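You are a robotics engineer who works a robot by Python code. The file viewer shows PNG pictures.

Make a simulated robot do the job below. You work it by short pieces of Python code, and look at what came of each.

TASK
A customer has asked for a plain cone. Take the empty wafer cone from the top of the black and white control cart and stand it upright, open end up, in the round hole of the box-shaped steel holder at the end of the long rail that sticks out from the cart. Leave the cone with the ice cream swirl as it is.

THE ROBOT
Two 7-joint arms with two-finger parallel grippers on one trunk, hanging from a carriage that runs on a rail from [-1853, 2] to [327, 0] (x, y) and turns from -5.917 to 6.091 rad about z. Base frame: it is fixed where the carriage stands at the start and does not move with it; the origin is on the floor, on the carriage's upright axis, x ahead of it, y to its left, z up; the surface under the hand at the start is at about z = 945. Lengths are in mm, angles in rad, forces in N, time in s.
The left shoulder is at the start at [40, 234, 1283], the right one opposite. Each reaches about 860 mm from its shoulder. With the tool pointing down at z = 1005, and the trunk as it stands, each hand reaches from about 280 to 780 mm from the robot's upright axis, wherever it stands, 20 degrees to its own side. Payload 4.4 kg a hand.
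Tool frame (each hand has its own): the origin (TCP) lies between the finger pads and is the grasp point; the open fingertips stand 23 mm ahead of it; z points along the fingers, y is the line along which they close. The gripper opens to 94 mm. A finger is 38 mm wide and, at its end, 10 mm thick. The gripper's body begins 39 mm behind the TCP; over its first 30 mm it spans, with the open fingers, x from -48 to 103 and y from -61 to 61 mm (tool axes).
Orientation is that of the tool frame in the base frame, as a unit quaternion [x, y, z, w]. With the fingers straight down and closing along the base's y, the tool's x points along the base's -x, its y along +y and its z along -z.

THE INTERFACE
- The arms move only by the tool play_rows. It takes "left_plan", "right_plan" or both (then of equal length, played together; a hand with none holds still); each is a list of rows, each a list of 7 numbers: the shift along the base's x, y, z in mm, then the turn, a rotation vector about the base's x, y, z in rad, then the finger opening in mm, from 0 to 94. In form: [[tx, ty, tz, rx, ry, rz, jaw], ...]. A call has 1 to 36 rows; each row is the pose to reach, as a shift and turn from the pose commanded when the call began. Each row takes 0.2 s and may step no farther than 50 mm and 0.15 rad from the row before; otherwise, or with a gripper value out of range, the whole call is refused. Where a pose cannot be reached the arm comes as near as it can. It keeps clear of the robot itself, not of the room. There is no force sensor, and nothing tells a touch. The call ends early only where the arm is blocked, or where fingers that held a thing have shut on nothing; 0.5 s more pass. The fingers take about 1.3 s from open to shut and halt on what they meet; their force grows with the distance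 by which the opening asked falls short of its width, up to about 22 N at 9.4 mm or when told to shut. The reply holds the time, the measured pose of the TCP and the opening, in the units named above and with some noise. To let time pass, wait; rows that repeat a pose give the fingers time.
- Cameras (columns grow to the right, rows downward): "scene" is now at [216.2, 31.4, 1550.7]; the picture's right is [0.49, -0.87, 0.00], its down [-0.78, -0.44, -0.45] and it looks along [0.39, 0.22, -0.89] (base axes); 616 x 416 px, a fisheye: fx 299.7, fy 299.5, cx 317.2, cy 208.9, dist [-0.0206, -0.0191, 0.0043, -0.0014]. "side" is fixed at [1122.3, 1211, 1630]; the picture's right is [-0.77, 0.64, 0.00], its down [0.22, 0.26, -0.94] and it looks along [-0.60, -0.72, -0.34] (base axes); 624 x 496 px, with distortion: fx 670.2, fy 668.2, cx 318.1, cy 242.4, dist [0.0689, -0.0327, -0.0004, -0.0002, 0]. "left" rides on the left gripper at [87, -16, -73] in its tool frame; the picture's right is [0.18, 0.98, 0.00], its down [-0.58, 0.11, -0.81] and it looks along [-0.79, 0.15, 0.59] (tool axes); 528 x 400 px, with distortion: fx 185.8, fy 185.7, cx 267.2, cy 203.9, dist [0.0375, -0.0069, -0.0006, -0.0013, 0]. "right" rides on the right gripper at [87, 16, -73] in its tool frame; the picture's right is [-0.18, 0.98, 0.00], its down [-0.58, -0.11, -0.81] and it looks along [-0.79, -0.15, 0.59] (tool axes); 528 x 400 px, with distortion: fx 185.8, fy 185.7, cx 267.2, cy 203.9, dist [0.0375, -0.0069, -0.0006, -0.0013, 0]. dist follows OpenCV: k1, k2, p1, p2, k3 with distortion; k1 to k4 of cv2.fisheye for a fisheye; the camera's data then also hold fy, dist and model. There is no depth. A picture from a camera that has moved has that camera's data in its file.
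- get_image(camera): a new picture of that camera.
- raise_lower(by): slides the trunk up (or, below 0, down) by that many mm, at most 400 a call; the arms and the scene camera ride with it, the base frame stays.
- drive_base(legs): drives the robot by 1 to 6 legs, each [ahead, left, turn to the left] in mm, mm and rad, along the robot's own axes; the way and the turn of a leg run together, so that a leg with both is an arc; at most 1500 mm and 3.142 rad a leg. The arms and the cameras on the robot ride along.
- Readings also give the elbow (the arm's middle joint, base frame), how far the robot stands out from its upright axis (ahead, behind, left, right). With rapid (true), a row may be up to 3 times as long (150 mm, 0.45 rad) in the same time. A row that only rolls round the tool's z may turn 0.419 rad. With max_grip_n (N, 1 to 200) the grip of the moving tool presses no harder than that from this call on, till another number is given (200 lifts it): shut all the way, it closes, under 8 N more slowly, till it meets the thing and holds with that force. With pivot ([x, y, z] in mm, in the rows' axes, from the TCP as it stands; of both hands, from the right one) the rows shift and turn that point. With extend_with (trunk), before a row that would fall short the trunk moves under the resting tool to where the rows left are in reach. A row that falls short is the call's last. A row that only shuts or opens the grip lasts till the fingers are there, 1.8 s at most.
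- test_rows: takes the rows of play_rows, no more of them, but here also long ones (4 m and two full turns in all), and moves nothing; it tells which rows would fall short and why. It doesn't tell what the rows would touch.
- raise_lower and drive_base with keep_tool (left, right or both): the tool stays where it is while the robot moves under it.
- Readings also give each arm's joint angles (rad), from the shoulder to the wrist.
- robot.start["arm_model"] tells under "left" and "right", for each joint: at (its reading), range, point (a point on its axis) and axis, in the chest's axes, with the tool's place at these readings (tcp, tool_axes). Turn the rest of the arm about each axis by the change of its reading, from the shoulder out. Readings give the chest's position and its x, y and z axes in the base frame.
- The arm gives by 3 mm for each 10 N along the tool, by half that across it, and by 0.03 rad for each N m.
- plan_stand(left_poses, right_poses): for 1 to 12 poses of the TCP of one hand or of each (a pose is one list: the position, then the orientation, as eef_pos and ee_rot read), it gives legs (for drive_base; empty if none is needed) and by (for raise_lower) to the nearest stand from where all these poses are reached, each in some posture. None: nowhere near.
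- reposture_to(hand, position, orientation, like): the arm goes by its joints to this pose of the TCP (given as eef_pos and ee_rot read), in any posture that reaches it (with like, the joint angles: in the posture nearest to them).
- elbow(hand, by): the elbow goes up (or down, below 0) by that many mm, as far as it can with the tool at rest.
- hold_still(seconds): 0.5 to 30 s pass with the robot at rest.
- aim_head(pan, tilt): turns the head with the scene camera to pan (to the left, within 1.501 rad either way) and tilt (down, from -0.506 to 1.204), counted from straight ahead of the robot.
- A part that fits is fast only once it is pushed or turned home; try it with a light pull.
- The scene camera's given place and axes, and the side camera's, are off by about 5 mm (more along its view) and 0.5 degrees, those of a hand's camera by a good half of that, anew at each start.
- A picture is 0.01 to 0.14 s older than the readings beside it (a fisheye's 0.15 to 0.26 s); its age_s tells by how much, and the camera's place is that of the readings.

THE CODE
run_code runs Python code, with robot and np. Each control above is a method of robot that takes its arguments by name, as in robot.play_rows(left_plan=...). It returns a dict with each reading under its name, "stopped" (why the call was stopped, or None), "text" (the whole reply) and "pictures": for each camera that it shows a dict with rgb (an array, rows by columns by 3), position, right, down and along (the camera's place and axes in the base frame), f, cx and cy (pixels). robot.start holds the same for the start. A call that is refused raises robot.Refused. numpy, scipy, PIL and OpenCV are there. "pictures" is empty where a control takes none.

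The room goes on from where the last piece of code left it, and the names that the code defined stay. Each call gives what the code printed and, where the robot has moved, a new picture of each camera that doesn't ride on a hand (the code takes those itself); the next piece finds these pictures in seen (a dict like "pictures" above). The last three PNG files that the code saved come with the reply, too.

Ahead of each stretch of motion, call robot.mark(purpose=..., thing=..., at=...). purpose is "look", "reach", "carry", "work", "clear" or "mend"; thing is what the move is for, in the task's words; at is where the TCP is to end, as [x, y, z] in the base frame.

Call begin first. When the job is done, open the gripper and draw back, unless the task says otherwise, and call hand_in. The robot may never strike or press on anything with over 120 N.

Request:
begin()

```text
The code runs in /workdir/runs/start0.
clock: 0.0
left_eef_pos: [390.0, 288.0, 1305.3]
left_ee_rot: [0.001, 1.0, 0.0, 0.0]
left_finger_gap: 94.1
left_joint angles: [1.674, 1.042, -1.101, 2.119, 1.932, -2.011, 1.171]
left_elbow: [250.7, 543.7, 1319.5]
right_eef_pos: [558.9, -64.2, 1341.8]
right_ee_rot: [0.0, 1.0, 0.0, -0.001]
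right_finger_gap: 93.9
right_joint angles: [1.794, 0.298, -1.272, 1.339, -1.433, 1.97, -2.042]
right_elbow: [398.3, -315.6, 1371.8]
trunk travel left (down, up): [-420.0, 350.0]
robot x, y, heading: [-1.5, -2.3, 0.002]
stands out: [610.0, 94.0, 621.0, 395.0]
chest position: [-0.0, 0.0, 1283.4]
chest axes: [[1.0, 0.0, 0.0], [0.0, 1.0, 0.0], [0.0, 0.0, 1.0]]
head pan, tilt: [0.51, 1.107]
at 0 s; pictures: scene, side
```

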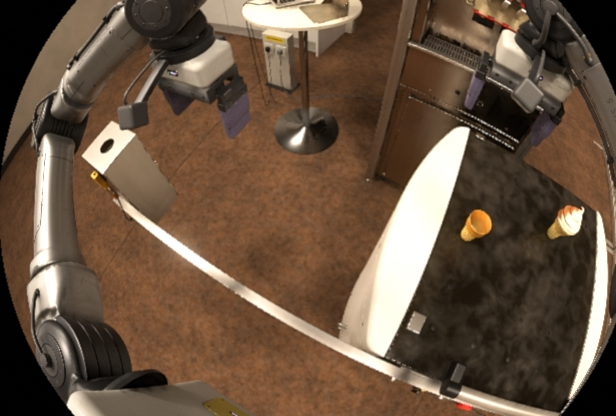

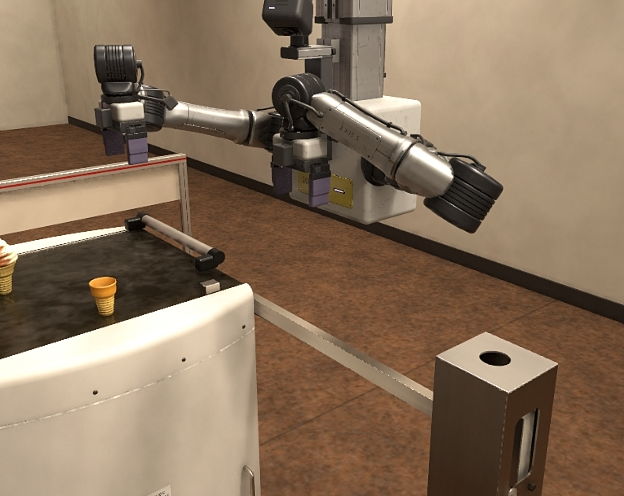

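```python
import cv2, json
from PIL import Image
print(robot.start.keys())
for k,v in robot.start['pictures'].items():
    print(k,{a:(b if a!='rgb' else b.shape) for a,b in v.items()})
print(robot.start['arm_model'])
P0=dict(robot.start['pictures'])
for c in ['left','right']:
    r=robot.get_image(camera=c)
    P0[c]=r['pictures'][c]
    print(c,{a:(b if a!='rgb' else b.shape) for a,b in P0[c].items()})
def save(p,name,box=None,s=2):
    im=Image.fromarray(np.asarray(p['rgb']).astype(np.uint8))
    if box: im=im.crop(box)
    im=im.resize((int(im.width*s),int(im.height*s)),Image.BICUBIC)
    im.save(name)
save(P0['left'],'l.png');save(P0['right'],'r.png');save(P0['scene'],'s.png')
```

```text
dict_keys(['stopped', 'text', 'clock', 'left_eef_pos', 'left_ee_rot', 'left_finger_gap', 'left_joint angles', 'left_elbow', 'right_eef_pos', 'right_ee_rot', 'right_finger_gap', 'right_joint angles', 'right_elbow', 'trunk travel left (down, up)', 'robot x, y, heading', 'stands out', 'chest position', 'chest axes', 'head pan, tilt', 'pictures', 'arm_model'])
scene {'position': array([ 216.2,   31.4, 1550.7]), 'right': array([ 0.4882, -0.8727,  0.    ]), 'down': array([-0.78  , -0.4364, -0.4485]), 'along': array([ 0.3914,  0.219 , -0.8938]), 'f': 299.7, 'cx': 317.2, 'cy': 208.9, 'fy': 299.5, 'dist': array([-0.0206, -0.0191,  0.0043, -0.0014]), 'model': 'fisheye', 'age_s': 0.209, 'rgb': (416, 616, 3)}
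right {'position': array([ 470.1,  -47.7, 1414.8]), 'right': array([1.837e-01, 9.830e-01, 5.000e-04]), 'down': array([ 0.5811, -0.109 ,  0.8065]), 'along': array([ 0.7928, -0.1479, -0.5913]), 'f': 185.8, 'cx': 267.2, 'cy': 203.9, 'fy': 185.7, 'dist': array([ 0.0375, -0.0069, -0.0006, -0.0013,  0.    ]), 'model': 'radial', 'age_s': 0.024, 'rgb': (400, 528, 3)}
left {'position': array([ 303.2,  271.3, 1379.3]), 'right': array([-1.838e-01,  9.830e-01,  3.000e-04]), 'down': array([0.5812, 0.1084, 0.8065]), 'along': array([ 0.7927,  0.1485, -0.5912]), 'f': 185.8, 'cx': 267.2, 'cy': 203.9, 'fy': 185.7, 'dist': array([ 0.0375, -0.0069, -0.0006, -0.0013,  0.    ]), 'model': 'radial', 'age_s': 0.043, 'rgb': (400, 528, 3)}
side {'position': array([1122.3, 1211. , 1630. ]), 'right': array([-0.7671,  0.6415,  0.    ]), 'down': array([ 0.2204,  0.2636, -0.9391]), 'along': array([-0.6024, -0.7204, -0.3436]), 'f': 670.2, 'cx': 318.1, 'cy': 242.4, 'fy': 668.2, 'dist': array([ 0.0689, -0.0327, -0.0004, -0.0002,  0.    ]), 'model': 'radial', 'age_s': 0.094, 'rgb': (496, 624, 3)}
{'left': {'at': [1.67325, 1.04214, -1.1006, 2.11848, 1.93173, -2.0101, 1.17024], 'range': [[-1.15192, 2.96706], [-0.40143, 2.56563], [-2.56563, 2.56563], [0.03491, 2.51327], [-2.86234, 2.86234], [-2.00713, 2.00713], [-3.00197, 3.00197]], 'point': [[40.0, 161.4, 0.0], [40.0, 234.4, 0.0], [96.4, 331.4, 5.8], [250.4, 543.7, 35.9], [312.3, 472.6, 90.2], [390.4, 288.1, 184.3], [390.4, 288.1, 129.3]], 'axis': [[0.0, -1.0, 0.0], [-0.1023, 0.0, 0.9948], [-0.5017, -0.8635, -0.0516], [0.4804, -0.2285, -0.8468], [-0.3529, 0.8335, -0.4252], [-0.9208, -0.39, -0.0002], [-0.0001, -0.0002, 1.0]], 'slides': [False, False, False, False, False, False, False], 'tcp': [390.4, 288.1, 22.3], 'tool_axes': [[-1.0, -0.0001, -0.0001], [-0.0001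, 1.0, 0.0002], [0.0001, 0.0002, -1.0]]}, 'right': {'at': [1.79437, 0.29897, -1.272, 1.33937, -1.43344, 1.96995, -2.04151], 'range': [[-1.15192, 2.96706], [-0.40143, 2.56563], [-2.56563, 2.56563], [0.03491, 2.51327], [-2.86234, 2.86234], [-2.00713, 2.00713], [-3.00197, 3.00197]], 'point': [[40.0, -161.4, 0.0], [40.0, -234.3, 0.0], [144.7, -267.4, 23.8], [395.5, -316.1, 90.3], [465.9, -246.0, 134.8], [558.2, -64.2, 220.8], [558.2, -64.2, 165.8]], 'axis': [[0.0, -1.0, 0.0], [0.2218, 0.0, -0.9751], [0.9319, -0.2945, 0.2119], [-0.2965, -0.2813, 0.9127], [0.4174, 0.8214, 0.3888], [-0.8915, 0.453, 0.0], [0.0001, 0.0002, -1.0]], 'slides': [False, False, False, False, False, False, False], 'tcp': [558.2, -64.2, 58.8], 'tool_axes': [[-1.0, -0.0006, -0.0001], [-0.0006, 1.0, 0.0002], [0.0001, 0.0002, -1.0]]}}
left {'position': array([ 303.2,  271.3, 1379.3]), 'right': array([-1.838e-01,  9.830e-01,  3.000e-04]), 'down': array([0.5812, 0.1084, 0.8065]), 'along': array([ 0.7927,  0.1485, -0.5912]), 'f': 185.8, 'cx': 267.2, 'cy': 203.9, 'fy': 185.7, 'dist': array([ 0.0375, -0.0069, -0.0006, -0.0013,  0.    ]), 'model': 'radial', 'age_s': 0.043, 'rgb': (400, 528, 3)}
right {'position': array([ 470.1,  -47.7, 1414.8]), 'right': array([1.837e-01, 9.830e-01, 5.000e-04]), 'down': array([ 0.5811, -0.109 ,  0.8065]), 'along': array([ 0.7928, -0.1479, -0.5913]), 'f': 185.8, 'cx': 267.2, 'cy': 203.9, 'fy': 185.7, 'dist': array([ 0.0375, -0.0069, -0.0006, -0.0013,  0.    ]), 'model': 'radial', 'age_s': 0.024, 'rgb': (400, 528, 3)}
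at 0 s; pictures: l.png, r.png, s.png
```

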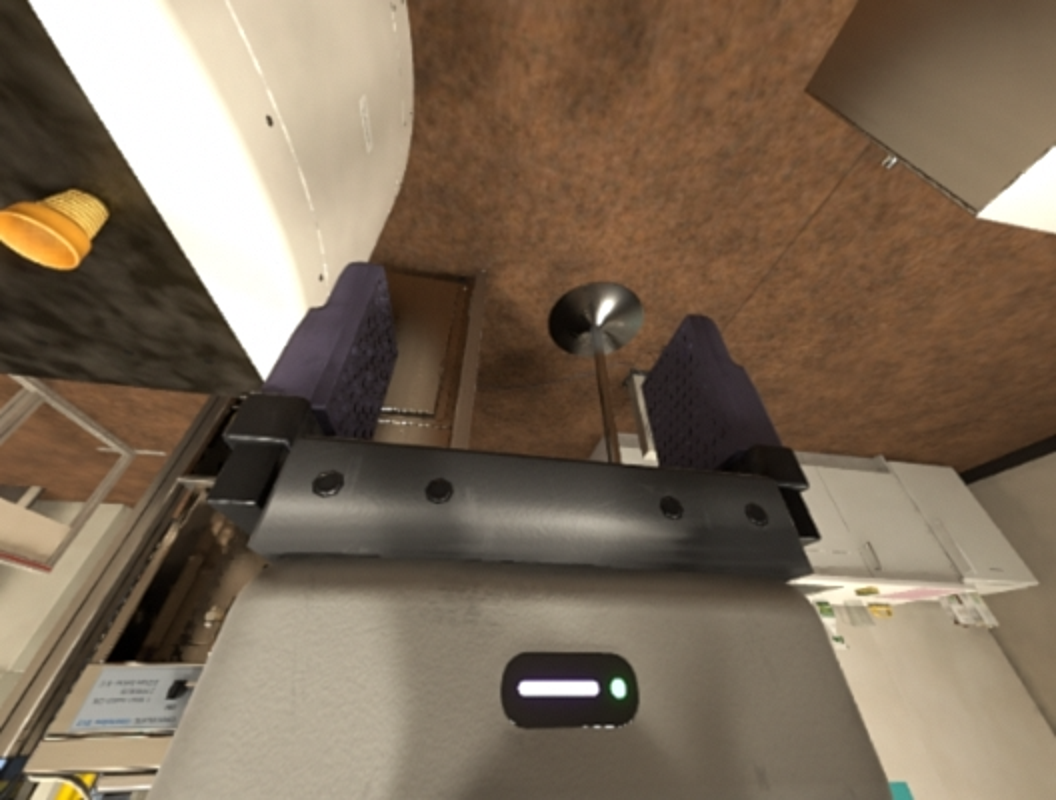

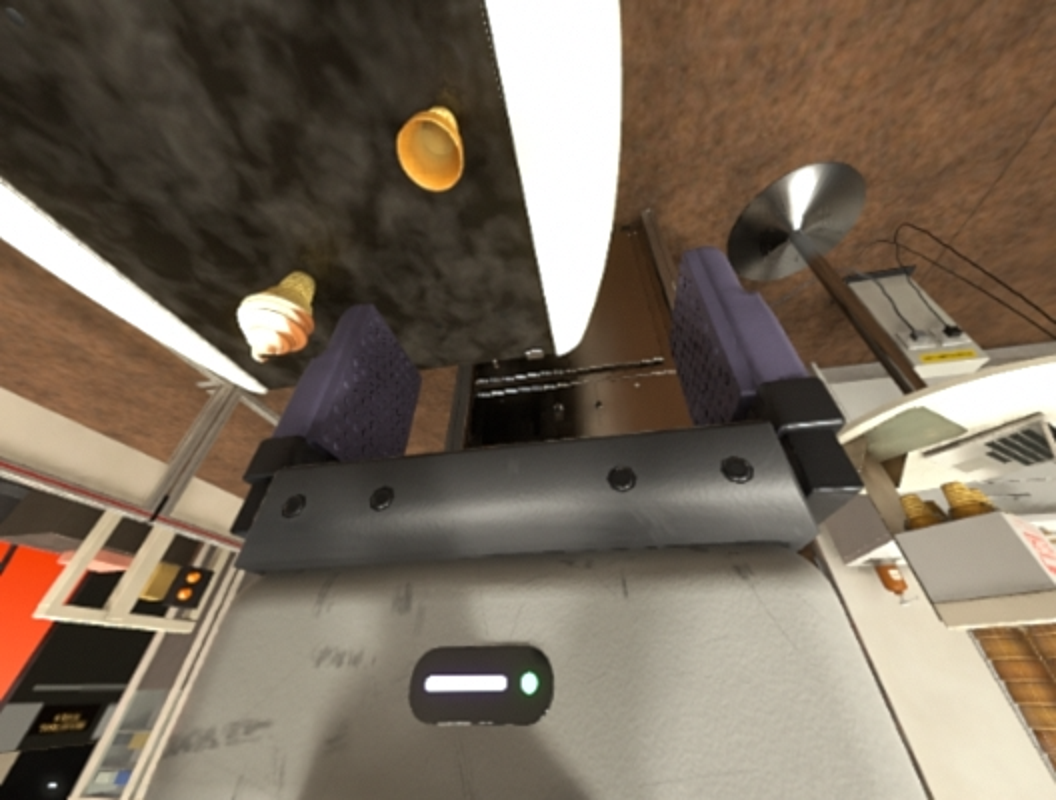

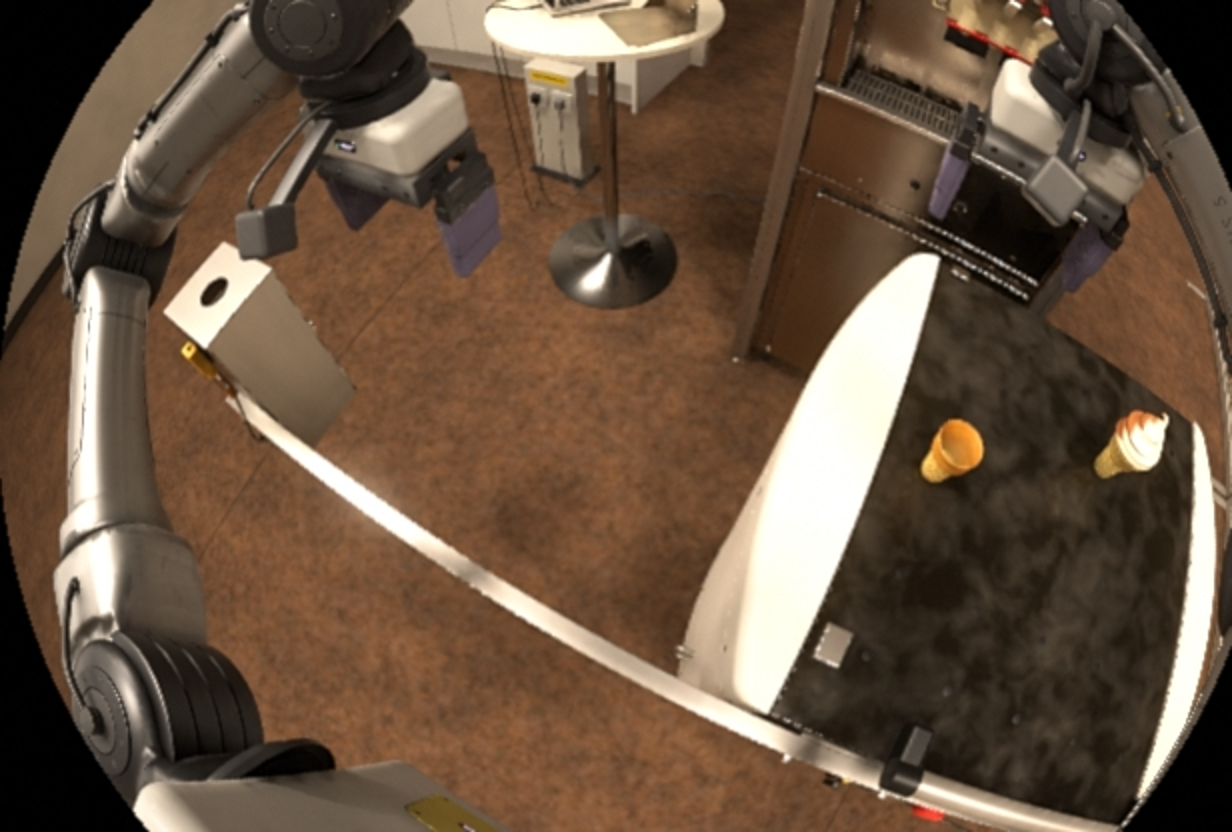

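```python
from PIL import ImageDraw
def crop(p,box,s):
    im=Image.fromarray(np.asarray(p['rgb']).astype(np.uint8)).crop(box)
    return im.resize((im.width*s,im.height*s),Image.BICUBIC)
def sheet(ims,name):
    W=sum(i.width for i in ims);H=max(i.height for i in ims)
    o=Image.new('RGB',(W,H));x=0
    for i in ims:o.paste(i,(x,0));x+=i.width
    o.save(name)
sheet([crop(P0['scene'],(450,195,510,255),10),crop(P0['side'],(75,265,135,325),10)],'a.png')
sheet([crop(P0['left'],(0,85,60,145),10),crop(P0['right'],(185,45,245,105),10)],'b.png')
sheet([crop(P0['scene'],(70,110,150,210),7),crop(P0['side'],(425,315,565,415),7)],'c.png')
```

```text
at 0 s; pictures: a.png, b.png, c.png
```

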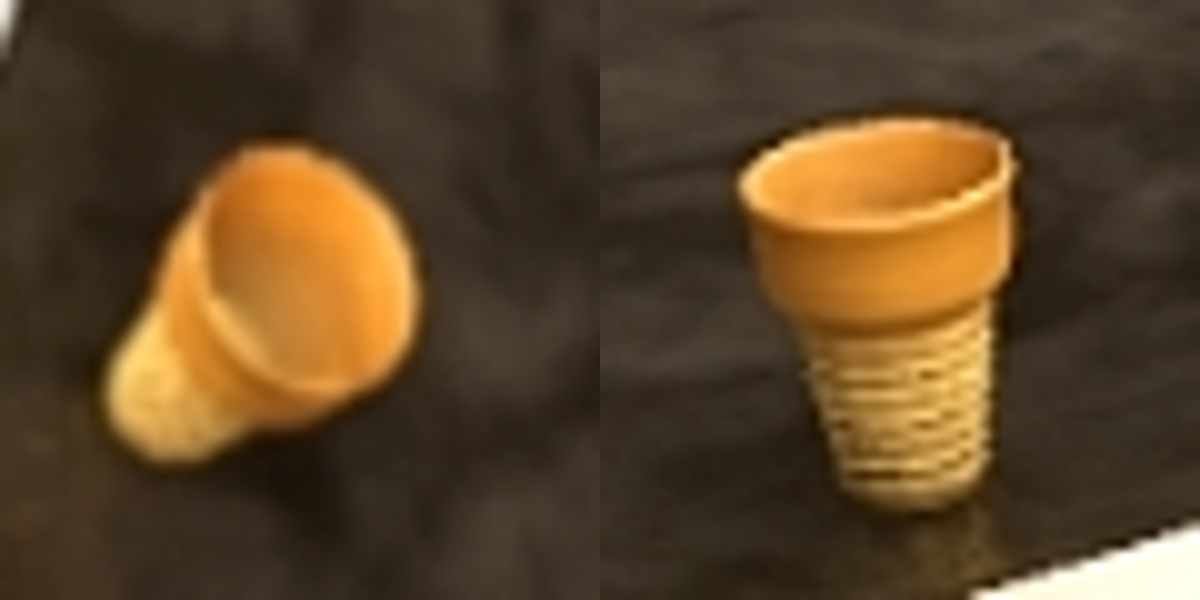

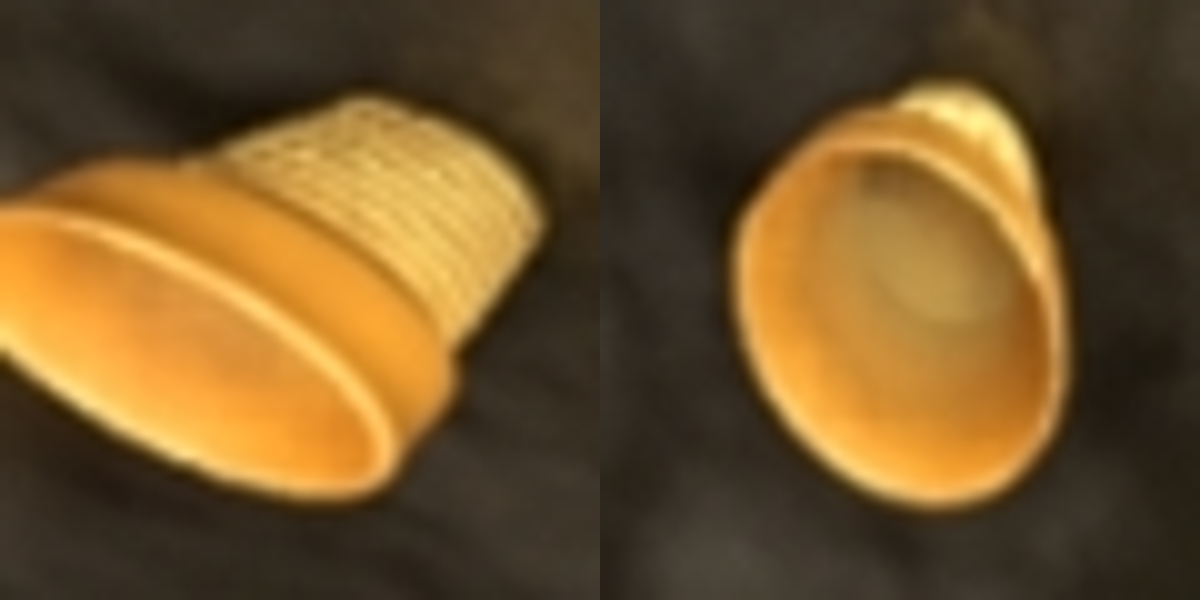

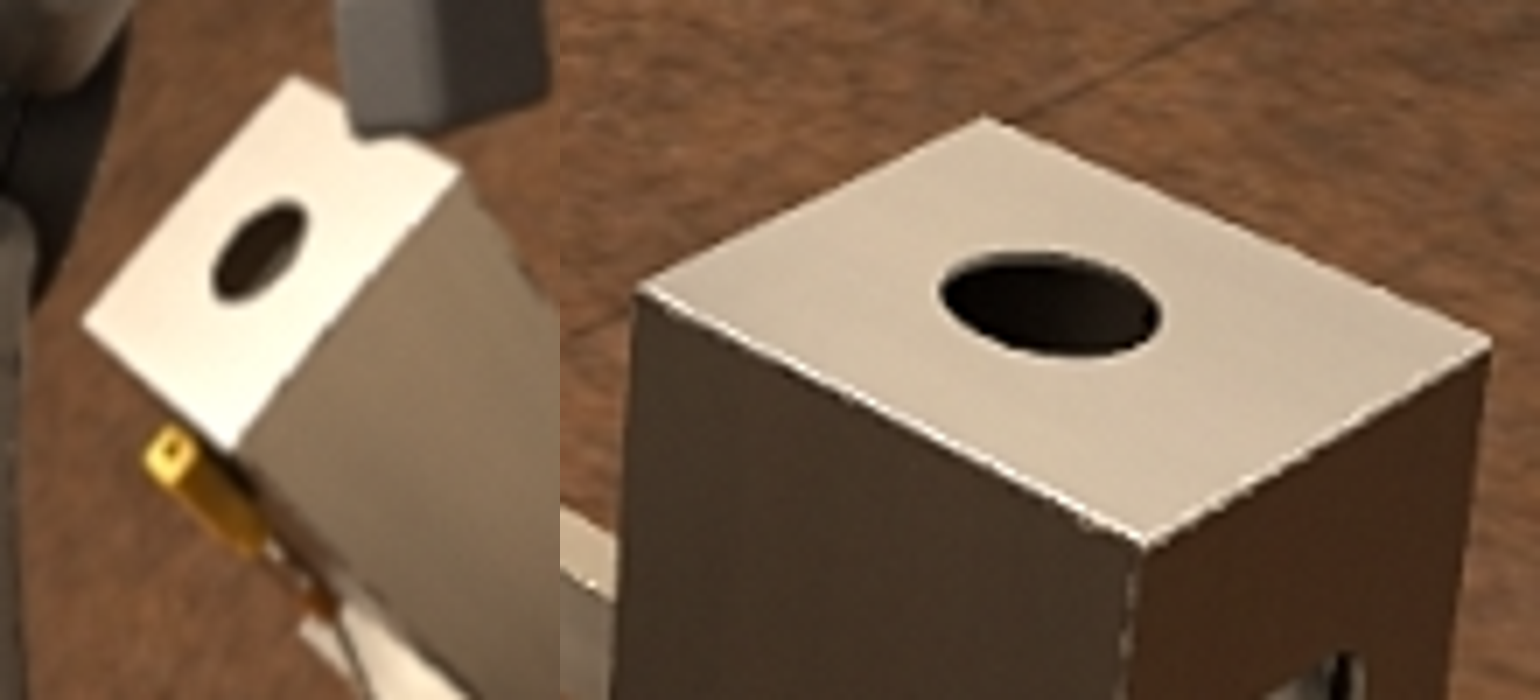

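```python
from scipy.optimize import least_squares
from scipy.spatial.transform import Rotation as R
def KK(p): return np.array([[p['f'],0,p['cx']],[0,p.get('fy',p['f']),p['cy']],[0,0,1.]])
def RM(p): return np.array([p['right'],p['down'],p['along']],float)
def ray(p,uv):
    uv=np.array(uv,float).reshape(-1,1,2)
    if p['model']=='fisheye': n=cv2.fisheye.undistortPoints(uv,KK(p),np.array(p['dist'],float))
    else: n=cv2.undistortPointsIter(uv,KK(p),np.array(p['dist'],float),None,None,(3,100,1e-9))
    n=n.reshape(-1,2); d=np.c_[n,np.ones(len(n))]@RM(p)
    d/=np.linalg.norm(d,axis=1)[:,None]
    return d
def proj(p,X):
    X=np.array(X,float).reshape(-1,3); c=(X-p['position'])@RM(p).T
    if p['model']=='fisheye': u,_=cv2.fisheye.projectPoints(c.reshape(-1,1,3),np.zeros(3),np.zeros(3),KK(p),np.array(p['dist'],float))
    else: u,_=cv2.projectPoints(c.reshape(-1,1,3),np.zeros(3),np.zeros(3),KK(p),np.array(p['dist'],float))
    return u.reshape(-1,2)
def tri(obs):
    A=np.zeros((3,3));b=np.zeros(3);L=[]
    for p,uv in obs:
        d=ray(p,uv)[0];M=np.eye(3)-np.outer(d,d);A+=M;b+=M@p['position'];L.append((M,p['position']))
    X=np.linalg.solve(A,b)
    return X.round(1),[round(float(np.linalg.norm(M@(X-o))),1) for M,o in L]
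def onz(p,uv,z):
    d=ray(p,uv);return p['position']+d*((z-p['position'][2])/d[:,2])[:,None]
def px(box,s,x,y,off=0): return (box[0]+(x-off)/s-0.5,box[1]+y/s-0.5)
S,D,L_,R_=P0['scene'],P0['side'],P0['left'],P0['right']
print('rim',tri([(S,px((450,195),10,310,270)),(D,px((75,265),10,878,173,600)),(R_,px((185,45),10,900,322,600)),(L_,px((0,85),10,170,350))]))
print('base',tri([(S,px((450,195),10,170,398)),(D,px((75,265),10,913,482,600)),(L_,px((0,85),10,440,175))]))
bs=(70,110);bd=(425,315)
for n,a,b in [('hole',(260,251),(1051,304)),('c1',(293,75),(1145,545)),('c2',(462,170),(637,289)),('c3',(230,450),(985,117)),('c4',(82,320),(1493,343))]:
    print(n,tri([(S,px(bs,7,*a)),(D,px(bd,7,*b,560))]))
```

```text
rim (array([ 595.9, -167. , 1023.1]), [4.6, 5.4, 4.3, 1.5])
base (array([ 598.7, -166.5,  948.3]), [5.0, 2.9, 2.5])
hole (array([ 314.9,  677.3, 1098.6]), [1.3, 1.3])
c1 (array([ 378.7,  747.2, 1097.3]), [1.7, 1.7])
c2 (array([ 379.3,  614. , 1098. ]), [2.1, 2.1])
c3 (array([ 253.6,  613. , 1098.6]), [0.9, 0.9])
c4 (array([ 253.3,  747.7, 1097.9]), [1.2, 1.2])
at 0 s; pictures: none, as the robot has not moved
```

```python
from scipy import ndimage as ndi
def contour(p,box,fn,thr,s=8):
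    a=np.asarray(p['rgb']).astype(np.float32)[box[1]:box[3],box[0]:box[2]]
    g=cv2.resize(fn(a),None,fx=s,fy=s,interpolation=cv2.INTER_CUBIC)
    m=(g>thr).astype(np.uint8)
    cs,_=cv2.findContours(m,cv2.RETR_EXTERNAL,cv2.CHAIN_APPROX_NONE)
    c=max(cs,key=cv2.contourArea)[:,0,:].astype(float)
    ok=(c[:,0]>1)&(c[:,1]>1)&(c[:,0]<m.shape[1]-2)&(c[:,1]<m.shape[0]-2)
    c=c[ok][::6]
    return (c+0.5)/s-0.5+np.array(box[:2])
red=lambda a:a[...,0]
C={'scene':contour(S,(450,195,510,255),red,135),'side':contour(D,(80,268,122,318),red,135),'left':contour(L_,(0,85,60,145),red,140),'right':contour(R_,(185,45,245,105),red,140)}
def sil(p,uv,xy,zs,rs):
    d=ray(p,uv); zz=np.linspace(0,1,15)
    Z=np.concatenate([zs[i]+(zs[i+1]-zs[i])*zz for i in range(len(zs)-1)]);Rr=np.concatenate([rs[i]+(rs[i+1]-rs[i])*zz for i in range(len(zs)-1)])
    t=(Z[None,:]-p['position'][2])/d[:,2:3]
    X=p['position'][0]+t*d[:,0:1]-xy[0];Y=p['position'][1]+t*d[:,1:2]-xy[1]
    rr=np.hypot(X,Y)
    k=np.sqrt(1+((X*d[:,0:1]+Y*d[:,1:2])/rr/d[:,2:3])**2)
    e=(rr-Rr[None,:]);i=e.argmin(1);j=np.arange(len(d))
    return e[j,i]/k[j,i]
names=list(C)
def f(v):
    x,y,z0,h1,h2,H,r0,r1,r2,r3=v[:10];o=v[10:].reshape(4,3);res=[]
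    for n,oo in zip(names,o):
        res.append(sil(P0[n],C[n],(x+oo[0],y+oo[1]),z0+oo[2]+np.array([0,h1,h2,H]),[r0,r1,r2,r3])/1.0)
        res.append(oo/{'scene':7,'side':12,'left':4,'right':3}[n])
    return np.concatenate(res)
sol=least_squares(f,np.r_[597,-167,946,48,54,77,16,22,27,29,np.zeros(12)],loss='soft_l1')
print(sol.x[:10].round(1),sol.x[10:].reshape(4,3).round(1),np.std(sol.fun))
dark=lambda a:-a.mean(2)
Hs=contour(S,(97,136,117,156),dark,-135);Hd=contour(D,(474,347,514,370),dark,-115)
def circ(p,uv,z):
    X=onz(p,uv,z)[:,:2]
    s=least_squares(lambda v:np.hypot(*(X-v[:2]).T)-v[2],np.r_[X.mean(0),24],loss='soft_l1')
    return s.x.round(1),np.std(s.fun).round(2)
print(circ(S,Hs,1098),circ(D,Hd,1098))
print('swirl',tri([(S,(553,233)),(R_,(149,143))]))
q=[0,1,0,0]
print(robot.plan_stand(right_poses=[[597,-167,1025]+q])['text'])
for yaw in [0.6,1.0,1.4]:
    qq=list((R.from_rotvec([0,0,yaw])*R.from_quat(q)).as_quat())
    print(yaw,robot.plan_stand(right_poses=[[315,678,1130]+qq,[315,678,1230]+qq])['text'])
print(robot.plan_stand(left_poses=[[597,-167,1025]+q,[315,678,1130]+q,[315,678,1230]+q])['text'])
```

```text
[ 576.8 -138.7  995.2   65.5   45.    69.7   13.    21.4   22.6   25.9] [[-25.2  -1.4  17.3]
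 [ 45.5  35.6  -9.4]
 [ -5.8  13.5  -4.9]
 [  3.3 -16.2   1.2]] 1.462273233200993
(array([313.9, 680.3,  21.5]), np.float64(0.44)) (array([315.9, 676.8,  23.3]), np.float64(0.37))
swirl (array([ 733.4, -435.7,  956.3]), [2.5, 2.5])
legs: []
by: -100.0
0.6 legs: [[0.0, 0.0, 1.571]]
by: 0.0
1.0 legs: [[0.0, 0.0, 1.571]]
by: 0.0
1.4 legs: [[0.0, 0.0, 1.571]]
by: 0.0
legs: [[225.9, -0.2, 0.0]]
by: 0.0
at 0 s; pictures: scene, side
```

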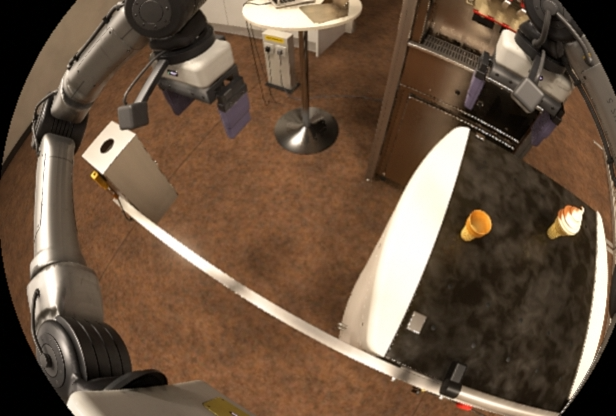

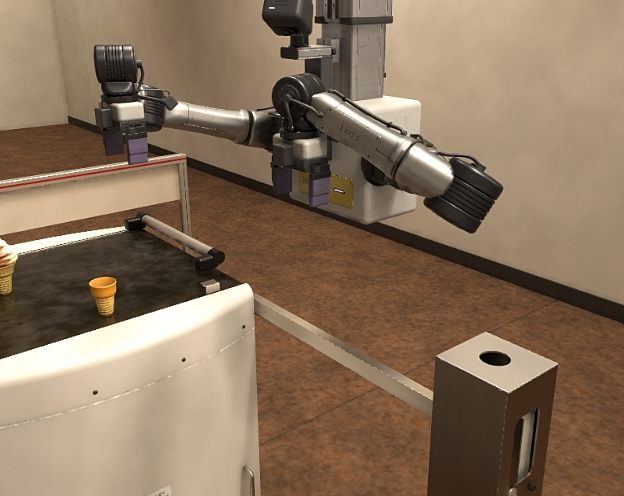

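```python
def f(v):
    x,y,z0,h1,h2,H,r0,r1,r2,r3=v[:10];o=v[10:].reshape(4,3);res=[[(z0-945)/1.]]
    for n,oo in zip(names,o):
        res.append(sil(P0[n],C[n],(x+oo[0],y+oo[1]),z0+oo[2]+np.array([0,h1,h1+h2,H]),[r0,r1,r2,r3])/2.0)
        res.append(oo/{'scene':7,'side':12,'left':4,'right':3}[n])
    return np.concatenate(res)
lb=np.full(22,-np.inf);lb[4]=0.5
sol=least_squares(f,np.r_[597,-167,946,48,5,77,16,22,27,29,np.zeros(12)],bounds=(lb,np.inf))
print(sol.x[:10].round(1),sol.x[10:].reshape(4,3).round(1),np.std(sol.fun))
ims=[]
for n,box,oo in zip(names,[(450,195,510,255),(75,265,135,325),(0,85,60,145),(185,45,245,105)],sol.x[10:].reshape(4,3)):
    im=crop(P0[n],box,7);dr=ImageDraw.Draw(im)
    for u in C[n]:
        a=(u-box[:2]+0.5)*7;dr.ellipse([a[0]-1,a[1]-1,a[0]+1,a[1]+1],fill='cyan')
    x,y,z0,h1,h2,H,r0,r1,r2,r3=sol.x[:10];th=np.linspace(0,6.284,50)
    for h,r in zip([0,h1,h1+h2,H],[r0,r1,r2,r3]):
        u=proj(P0[n],np.c_[x+r*np.cos(th),y+r*np.sin(th),0*th+z0+h]+oo)
        dr.line([tuple(a) for a in (u-box[:2]+0.5)*7],fill='blue')
    ims.append(im)
sheet(ims,'a.png')
print(robot.test_rows(right_plan=[[38,-103,-240,0,0,0,94],[38,-103,-317,0,0,0,94]])['text'])
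```

```text
[ 590.3 -162.7  946.7   45.9    7.    79.7   12.    18.1   24.1   28.4] [[ -9.1   7.4  13.7]
 [  0.8 -20.7  -5.8]
 [  3.8   3.    5.9]
 [ -0.4  -1.8   6.9]] 0.909572836377333
every row is in reach
at 0 s; pictures: scene, side, a.png
```

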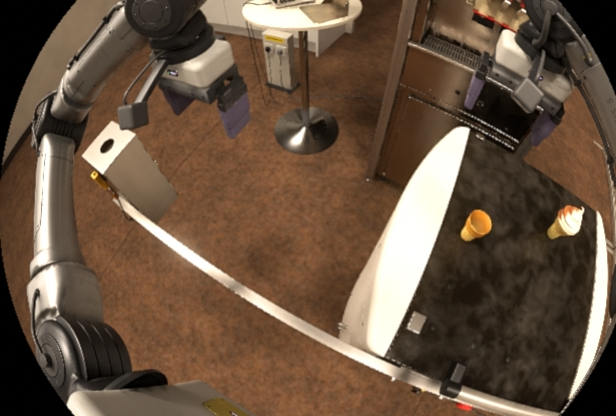

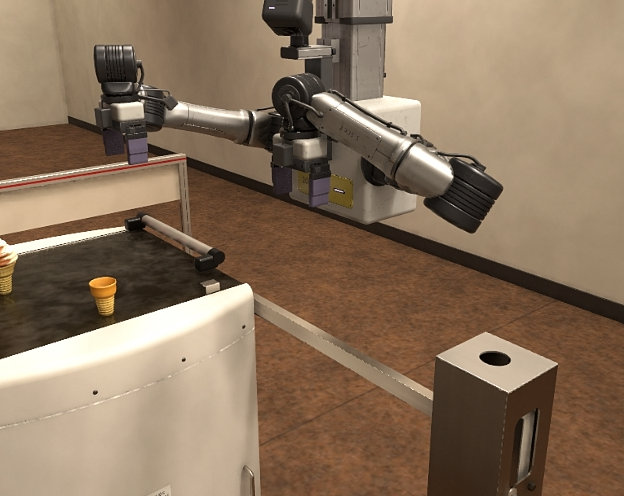

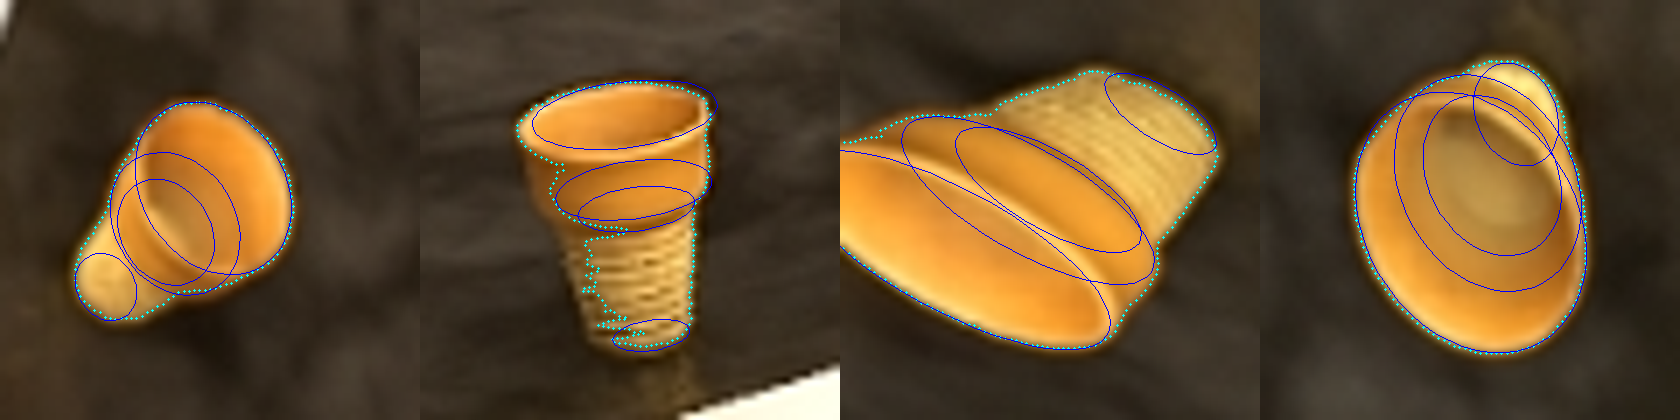

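```python
C['side']=contour(D,(80,268,122,318),lambda a:a[...,0]-a[...,2],62)
sol=least_squares(f,np.r_[597,-167,946,48,5,77,16,22,27,29,np.zeros(12)],bounds=(lb,np.inf))
print(sol.x[:10].round(1),sol.x[10:].reshape(4,3).round(1),np.std(sol.fun))
def over(p,box,s,v,oo=np.zeros(3),c=None):
    im=crop(p,box,s);dr=ImageDraw.Draw(im)
    if c is not None:
        for u in c:
            a=(u-box[:2]+0.5)*s;dr.ellipse([a[0]-1,a[1]-1,a[0]+1,a[1]+1],fill='cyan')
    x,y,z0,h1,h2,H,r0,r1,r2,r3=v[:10];th=np.linspace(0,6.284,50)
    for h,r in zip([0,h1,h1+h2,H],[r0,r1,r2,r3]):
        u=proj(p,np.c_[x+r*np.cos(th),y+r*np.sin(th),0*th+z0+h]+oo)
        dr.line([tuple(a) for a in (u-box[:2]+0.5)*s],fill='blue')
    return im
sheet([over(P0[n],box,7,sol.x,oo,C[n]) for n,box,oo in zip(names,[(450,195,510,255),(75,265,135,325),(0,85,60,145),(185,45,245,105)],sol.x[10:].reshape(4,3))],'a.png')
print('wall foot',onz(D,[(620,320),(400,240),(200,168)],0).round())
print('table foot',onz(S,[(306,130)],0).round(),'machine',onz(S,[(370,180)],0).round())
print('barrier post',onz(D,[(187,250)],0).round())
print('handle',tri([(S,(451,388)),(D,(217,257))]))
```

```text
[ 597.4 -168.9  945.    40.5   11.2   76.5   15.3   21.1   26.3   29.2] [[-2.7  6.7  0.3]
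 [ 6.1 10.7 10.5]
 [ 5.4 -3.3  0.5]
 [-2.9 -0.  -1. ]] 0.2591556759627729
wall foot [[-2194.  -251.     0.]
 [-2216. -1870.     0.]
 [-2229. -4661.     0.]]
table foot [[1387.  775.    0.]] machine [[1229.  224.    0.]]
barrier post [[ -949. -2666.     0.]]
handle (array([ 251.6, -253.9,  972.4]), [0.2, 0.2])
at 0 s; pictures: a.png
```

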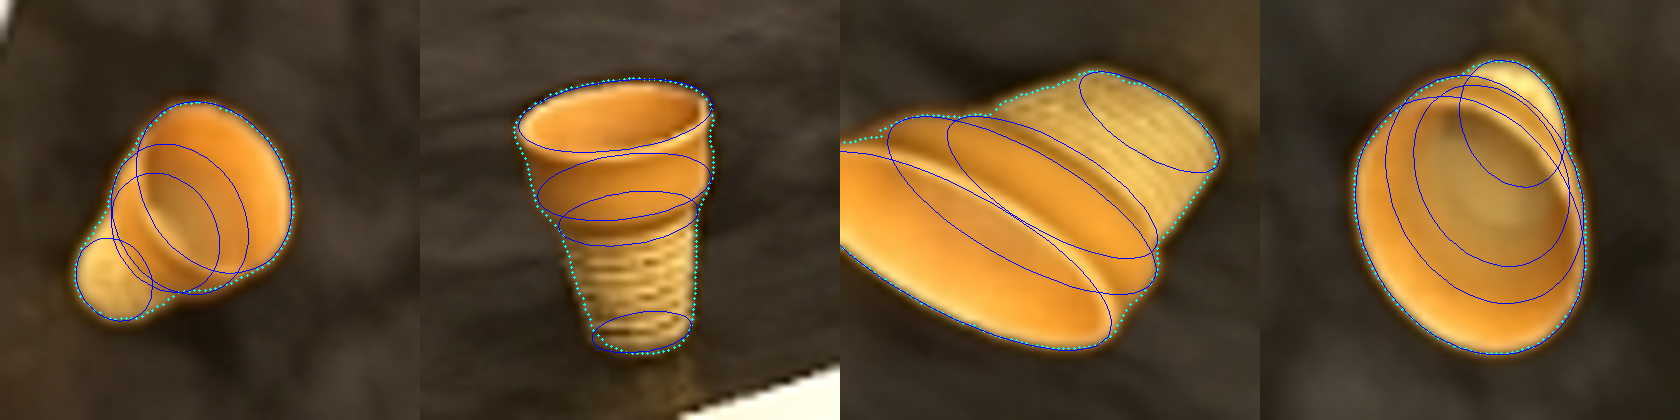

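```python
CONE=sol.x[:10].copy()
def ease(n):
    t=np.arange(1,n+1)/n;return 0.5-0.5*np.cos(np.pi*t)
def line(d,jaw,n,rv=(0,0,0)):
    return [[float(a) for a in list(np.array(d)*s)+list(np.array(rv)*s)+[jaw]] for s in ease(n)]
cur=np.array([558.4,-64.2,1342.0]);tgt=np.array([596,-169,1085.])
robot.mark(purpose='reach',thing='empty wafer cone',at=[596,-169,1022])
r=robot.play_rows(right_plan=line(tgt-cur,94,11));print(r['text'])
cmd=tgt.copy()
g=robot.get_image(camera='right');R1=g['pictures']['right'];save(R1,'r.png')
```

```text
clock: 2.5
left_eef_pos: [389.9, 288.0, 1305.2]
left_ee_rot: [0.001, 1.0, 0.0, 0.0]
left_finger_gap: 94.1
left_joint angles: [1.672, 1.042, -1.101, 2.119, 1.93, -2.009, 1.169]
left_elbow: [250.7, 543.7, 1319.5]
right_eef_pos: [595.8, -169.7, 1084.4]
right_ee_rot: [0.0, 1.0, 0.0, -0.001]
right_finger_gap: 93.9
right_joint angles: [1.534, 0.562, -1.618, 1.477, -1.595, 1.503, -2.227]
right_elbow: [372.8, -411.5, 1270.1]
right joints allow a turn about the tool's z of: [5.236, -0.698]
trunk travel left (down, up): [-420.0, 350.0]
robot x, y, heading: [-1.5, -2.3, 0.002]
stands out: [650.0, 94.0, 621.0, 480.0]
chest position: [-0.1, 0.0, 1283.9]
chest axes: [[1.0, 0.0, -0.0001], [0.0, 1.0, 0.0], [0.0001, 0.0, 1.0]]
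head pan, tilt: [0.51, 1.107]
at 3 s; pictures: scene, side, r.png
```

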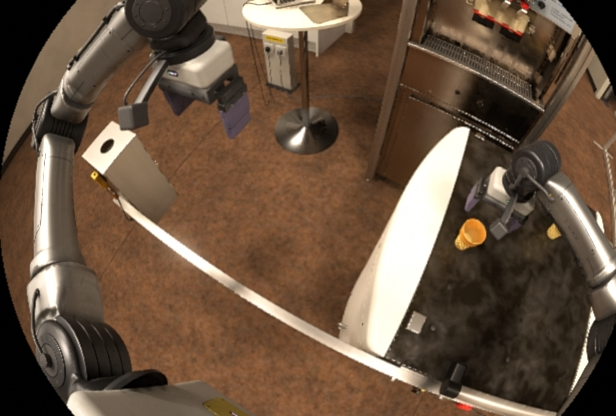

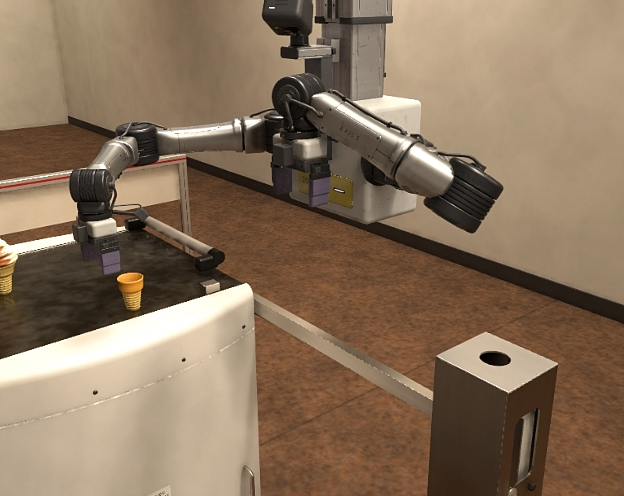

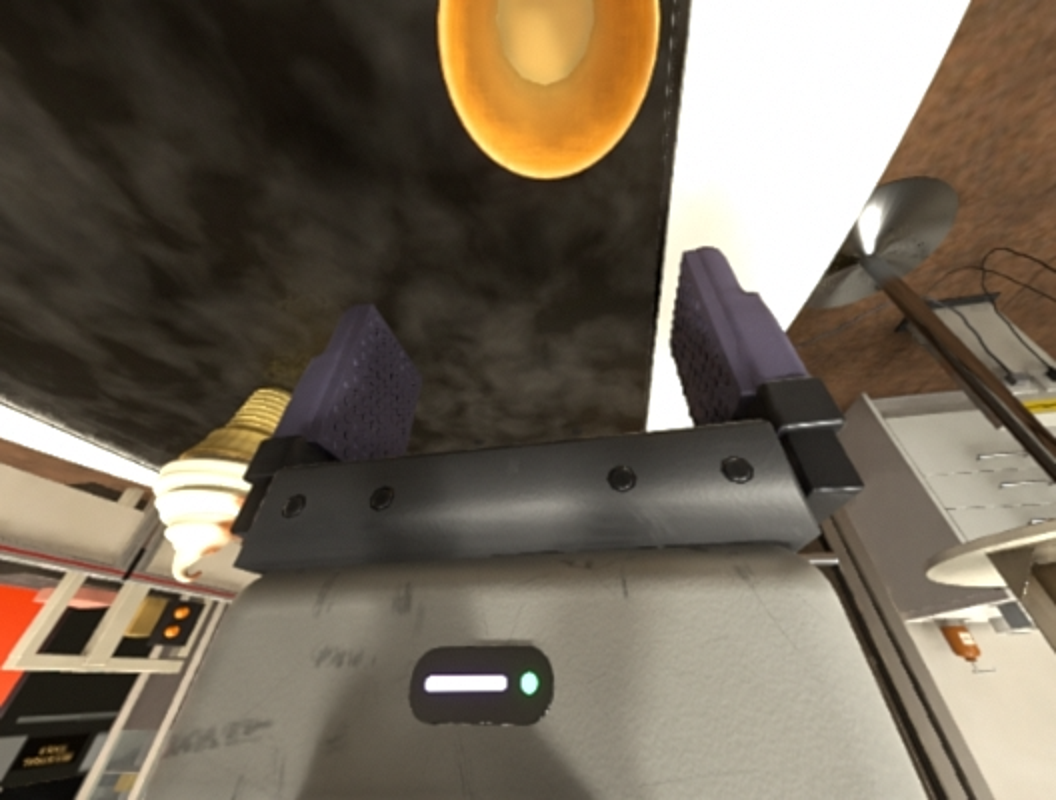

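```python
OFF={n:o for n,o in zip(names,sol.x[10:].reshape(4,3))}
def fitcone(p,c,oo=np.zeros(3),x0=(540,-160),z0=945,freez=False):
    _,_,_,h1,h2,H,r0,r1,r2,r3=CONE
    def ff(v): return sil(p,c,v[:2]+oo[:2],(v[2] if freez else z0)+oo[2]+np.array([0,h1,h1+h2,H]),[r0,r1,r2,r3])
    s=least_squares(ff,np.r_[x0,z0] if freez else np.array(x0,float),loss='soft_l1')
    return s.x.round(1),np.std(s.fun).round(2)
rb=lambda a:a[...,0]-a[...,2]
for k in range(2):
    ps={c:robot.get_image(camera=c)['pictures'][c] for c in ['scene','side','right','left']} if k else dict(seen,right=R1)
    print('scene',fitcone(ps['scene'],contour(ps['scene'],(448,210,492,256),rb,80),OFF['scene']))
    print('side',fitcone(ps['side'],contour(ps['side'],(110,265,150,312),rb,62),OFF['side']))
    c=contour(ps['right'],(205,0,335,100),rb,70)
    print('right',fitcone(ps['right'],c),fitcone(ps['right'],c,freez=True))
save(ps['left'],'l.png')
```

```text
scene (array([ 569. , -161.8]), np.float64(0.63))
side (array([ 539.7, -153.9]), np.float64(0.63))
right (array([ 537.2, -153.8]), np.float64(0.07)) (array([ 537.3, -153.8,  944.7]), np.float64(0.06))
scene (array([ 569. , -161.8]), np.float64(0.64))
side (array([ 539.6, -154. ]), np.float64(0.63))
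right (array([ 537.2, -153.8]), np.float64(0.07)) (array([ 537.4, -153.8,  944.6]), np.float64(0.06))
at 3 s; pictures: l.png
```

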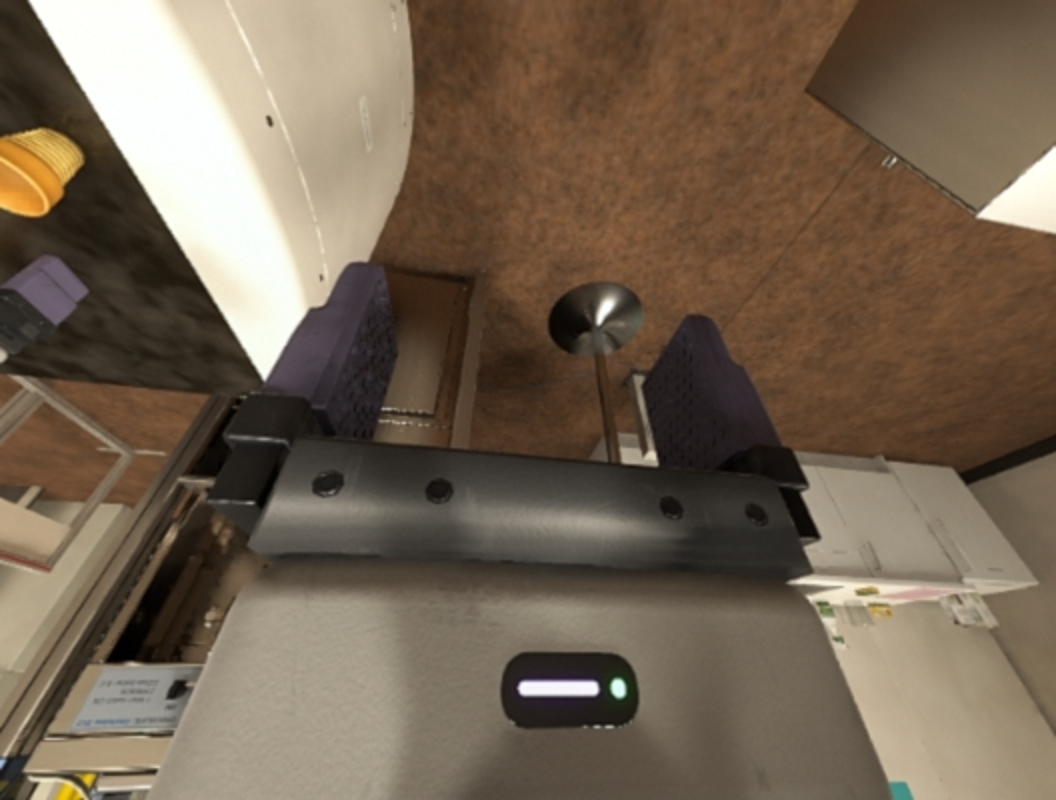

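```python
import time
for k in range(2):
    time.sleep(0.5)
    rr={c:robot.get_image(camera=c) for c in ['scene','side','right','left']}
    ps={c:rr[c]['pictures'][c] for c in rr}
    print({c:(rr[c].get('clock'),ps[c]['age_s']) for c in rr})
    print('scene',fitcone(ps['scene'],contour(ps['scene'],(440,210,492,266),rb,80),OFF['scene']))
    print('side',fitcone(ps['side'],contour(ps['side'],(110,265,150,312),rb,62),OFF['side']))
    print('left',fitcone(ps['left'],contour(ps['left'],(0,55,48,115),red,140),OFF['left']))
    c=contour(ps['right'],(205,0,335,100),rb,70)
    print('right',fitcone(ps['right'],c))
# fingers drawn in the hand picture, to check that camera
p=ps['right'];im=crop(p,(110,100,440,260),4);dr=ImageDraw.Draw(im)
T=np.array(rr['right']['right_eef_pos']) if 'right_eef_pos' in rr['right'] else np.array(r['right_eef_pos'])
Q=R.from_quat(r['right_ee_rot'])
for sy in (-47,47):
    u=proj(p,T+Q.apply([[19,sy,-25],[19,sy,23],[0,sy,23],[0,sy,-25],[0,sy,23],[-19,sy,23],[-19,sy,-25]]))
    dr.line([tuple(a) for a in (u-(110,100)+0.5)*4],fill='cyan')
im.save('r.png')
```

```text
{'scene': (None, 0.215), 'side': (None, 0.067), 'right': (None, 0.03), 'left': (None, 0.049)}
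scene (array([ 569.1, -161.8]), np.float64(0.63))
side (array([ 539.7, -153.8]), np.float64(0.65))
left (array([ 538.4, -153.6]), np.float64(0.38))
right (array([ 537.1, -153.8]), np.float64(0.1))
{'scene': (None, 0.215), 'side': (None, 0.067), 'right': (None, 0.03), 'left': (None, 0.049)}
scene (array([ 569. , -161.8]), np.float64(0.63))
side (array([ 539.7, -153.9]), np.float64(0.66))
left (array([ 538.4, -153.7]), np.float64(0.41))
right (array([ 537.2, -153.8]), np.float64(0.08))
at 3 s; pictures: r.png
```

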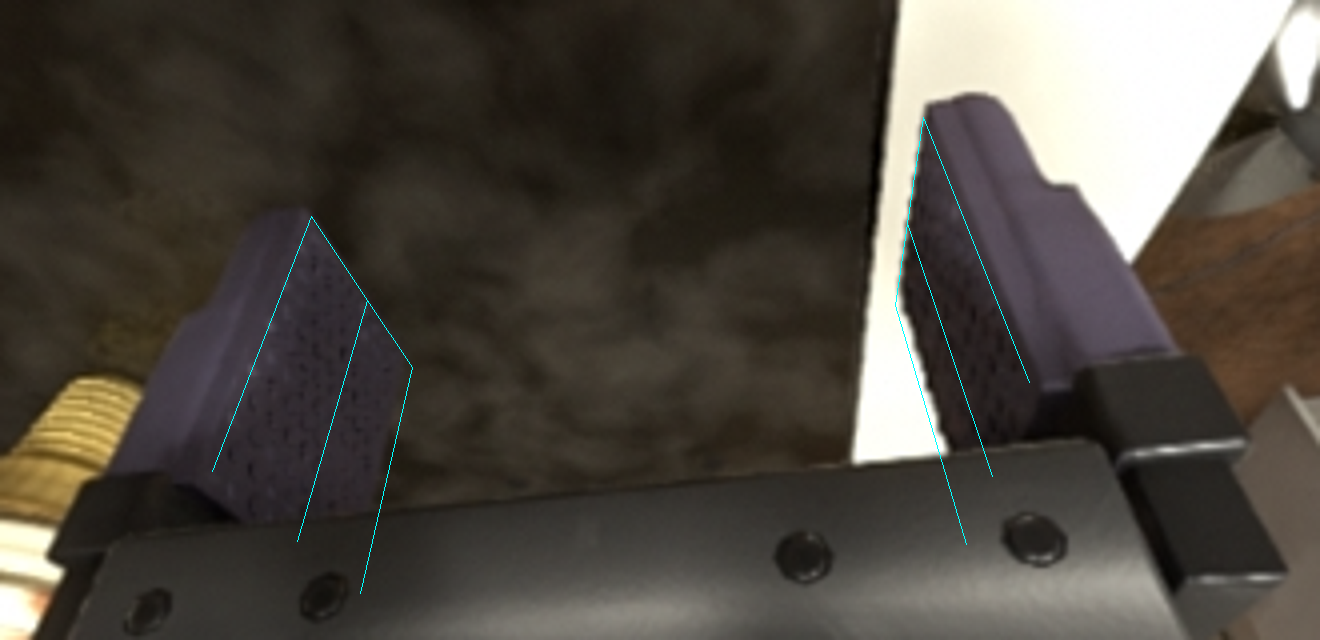

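```python
tgt=np.array([539,-153.5,1064.])
robot.mark(purpose='reach',thing='empty wafer cone',at=[539,-153.5,1023])
r=robot.play_rows(right_plan=line(tgt-cmd,94,4));print(r['right_eef_pos'],r['stopped'])
cmd=tgt.copy()
R2=robot.get_image(camera='right')['pictures']['right'];save(R2,'r.png')
```

```text
[538.2, -153.4, 1064.0] None
at 4 s; pictures: scene, side, r.png
```

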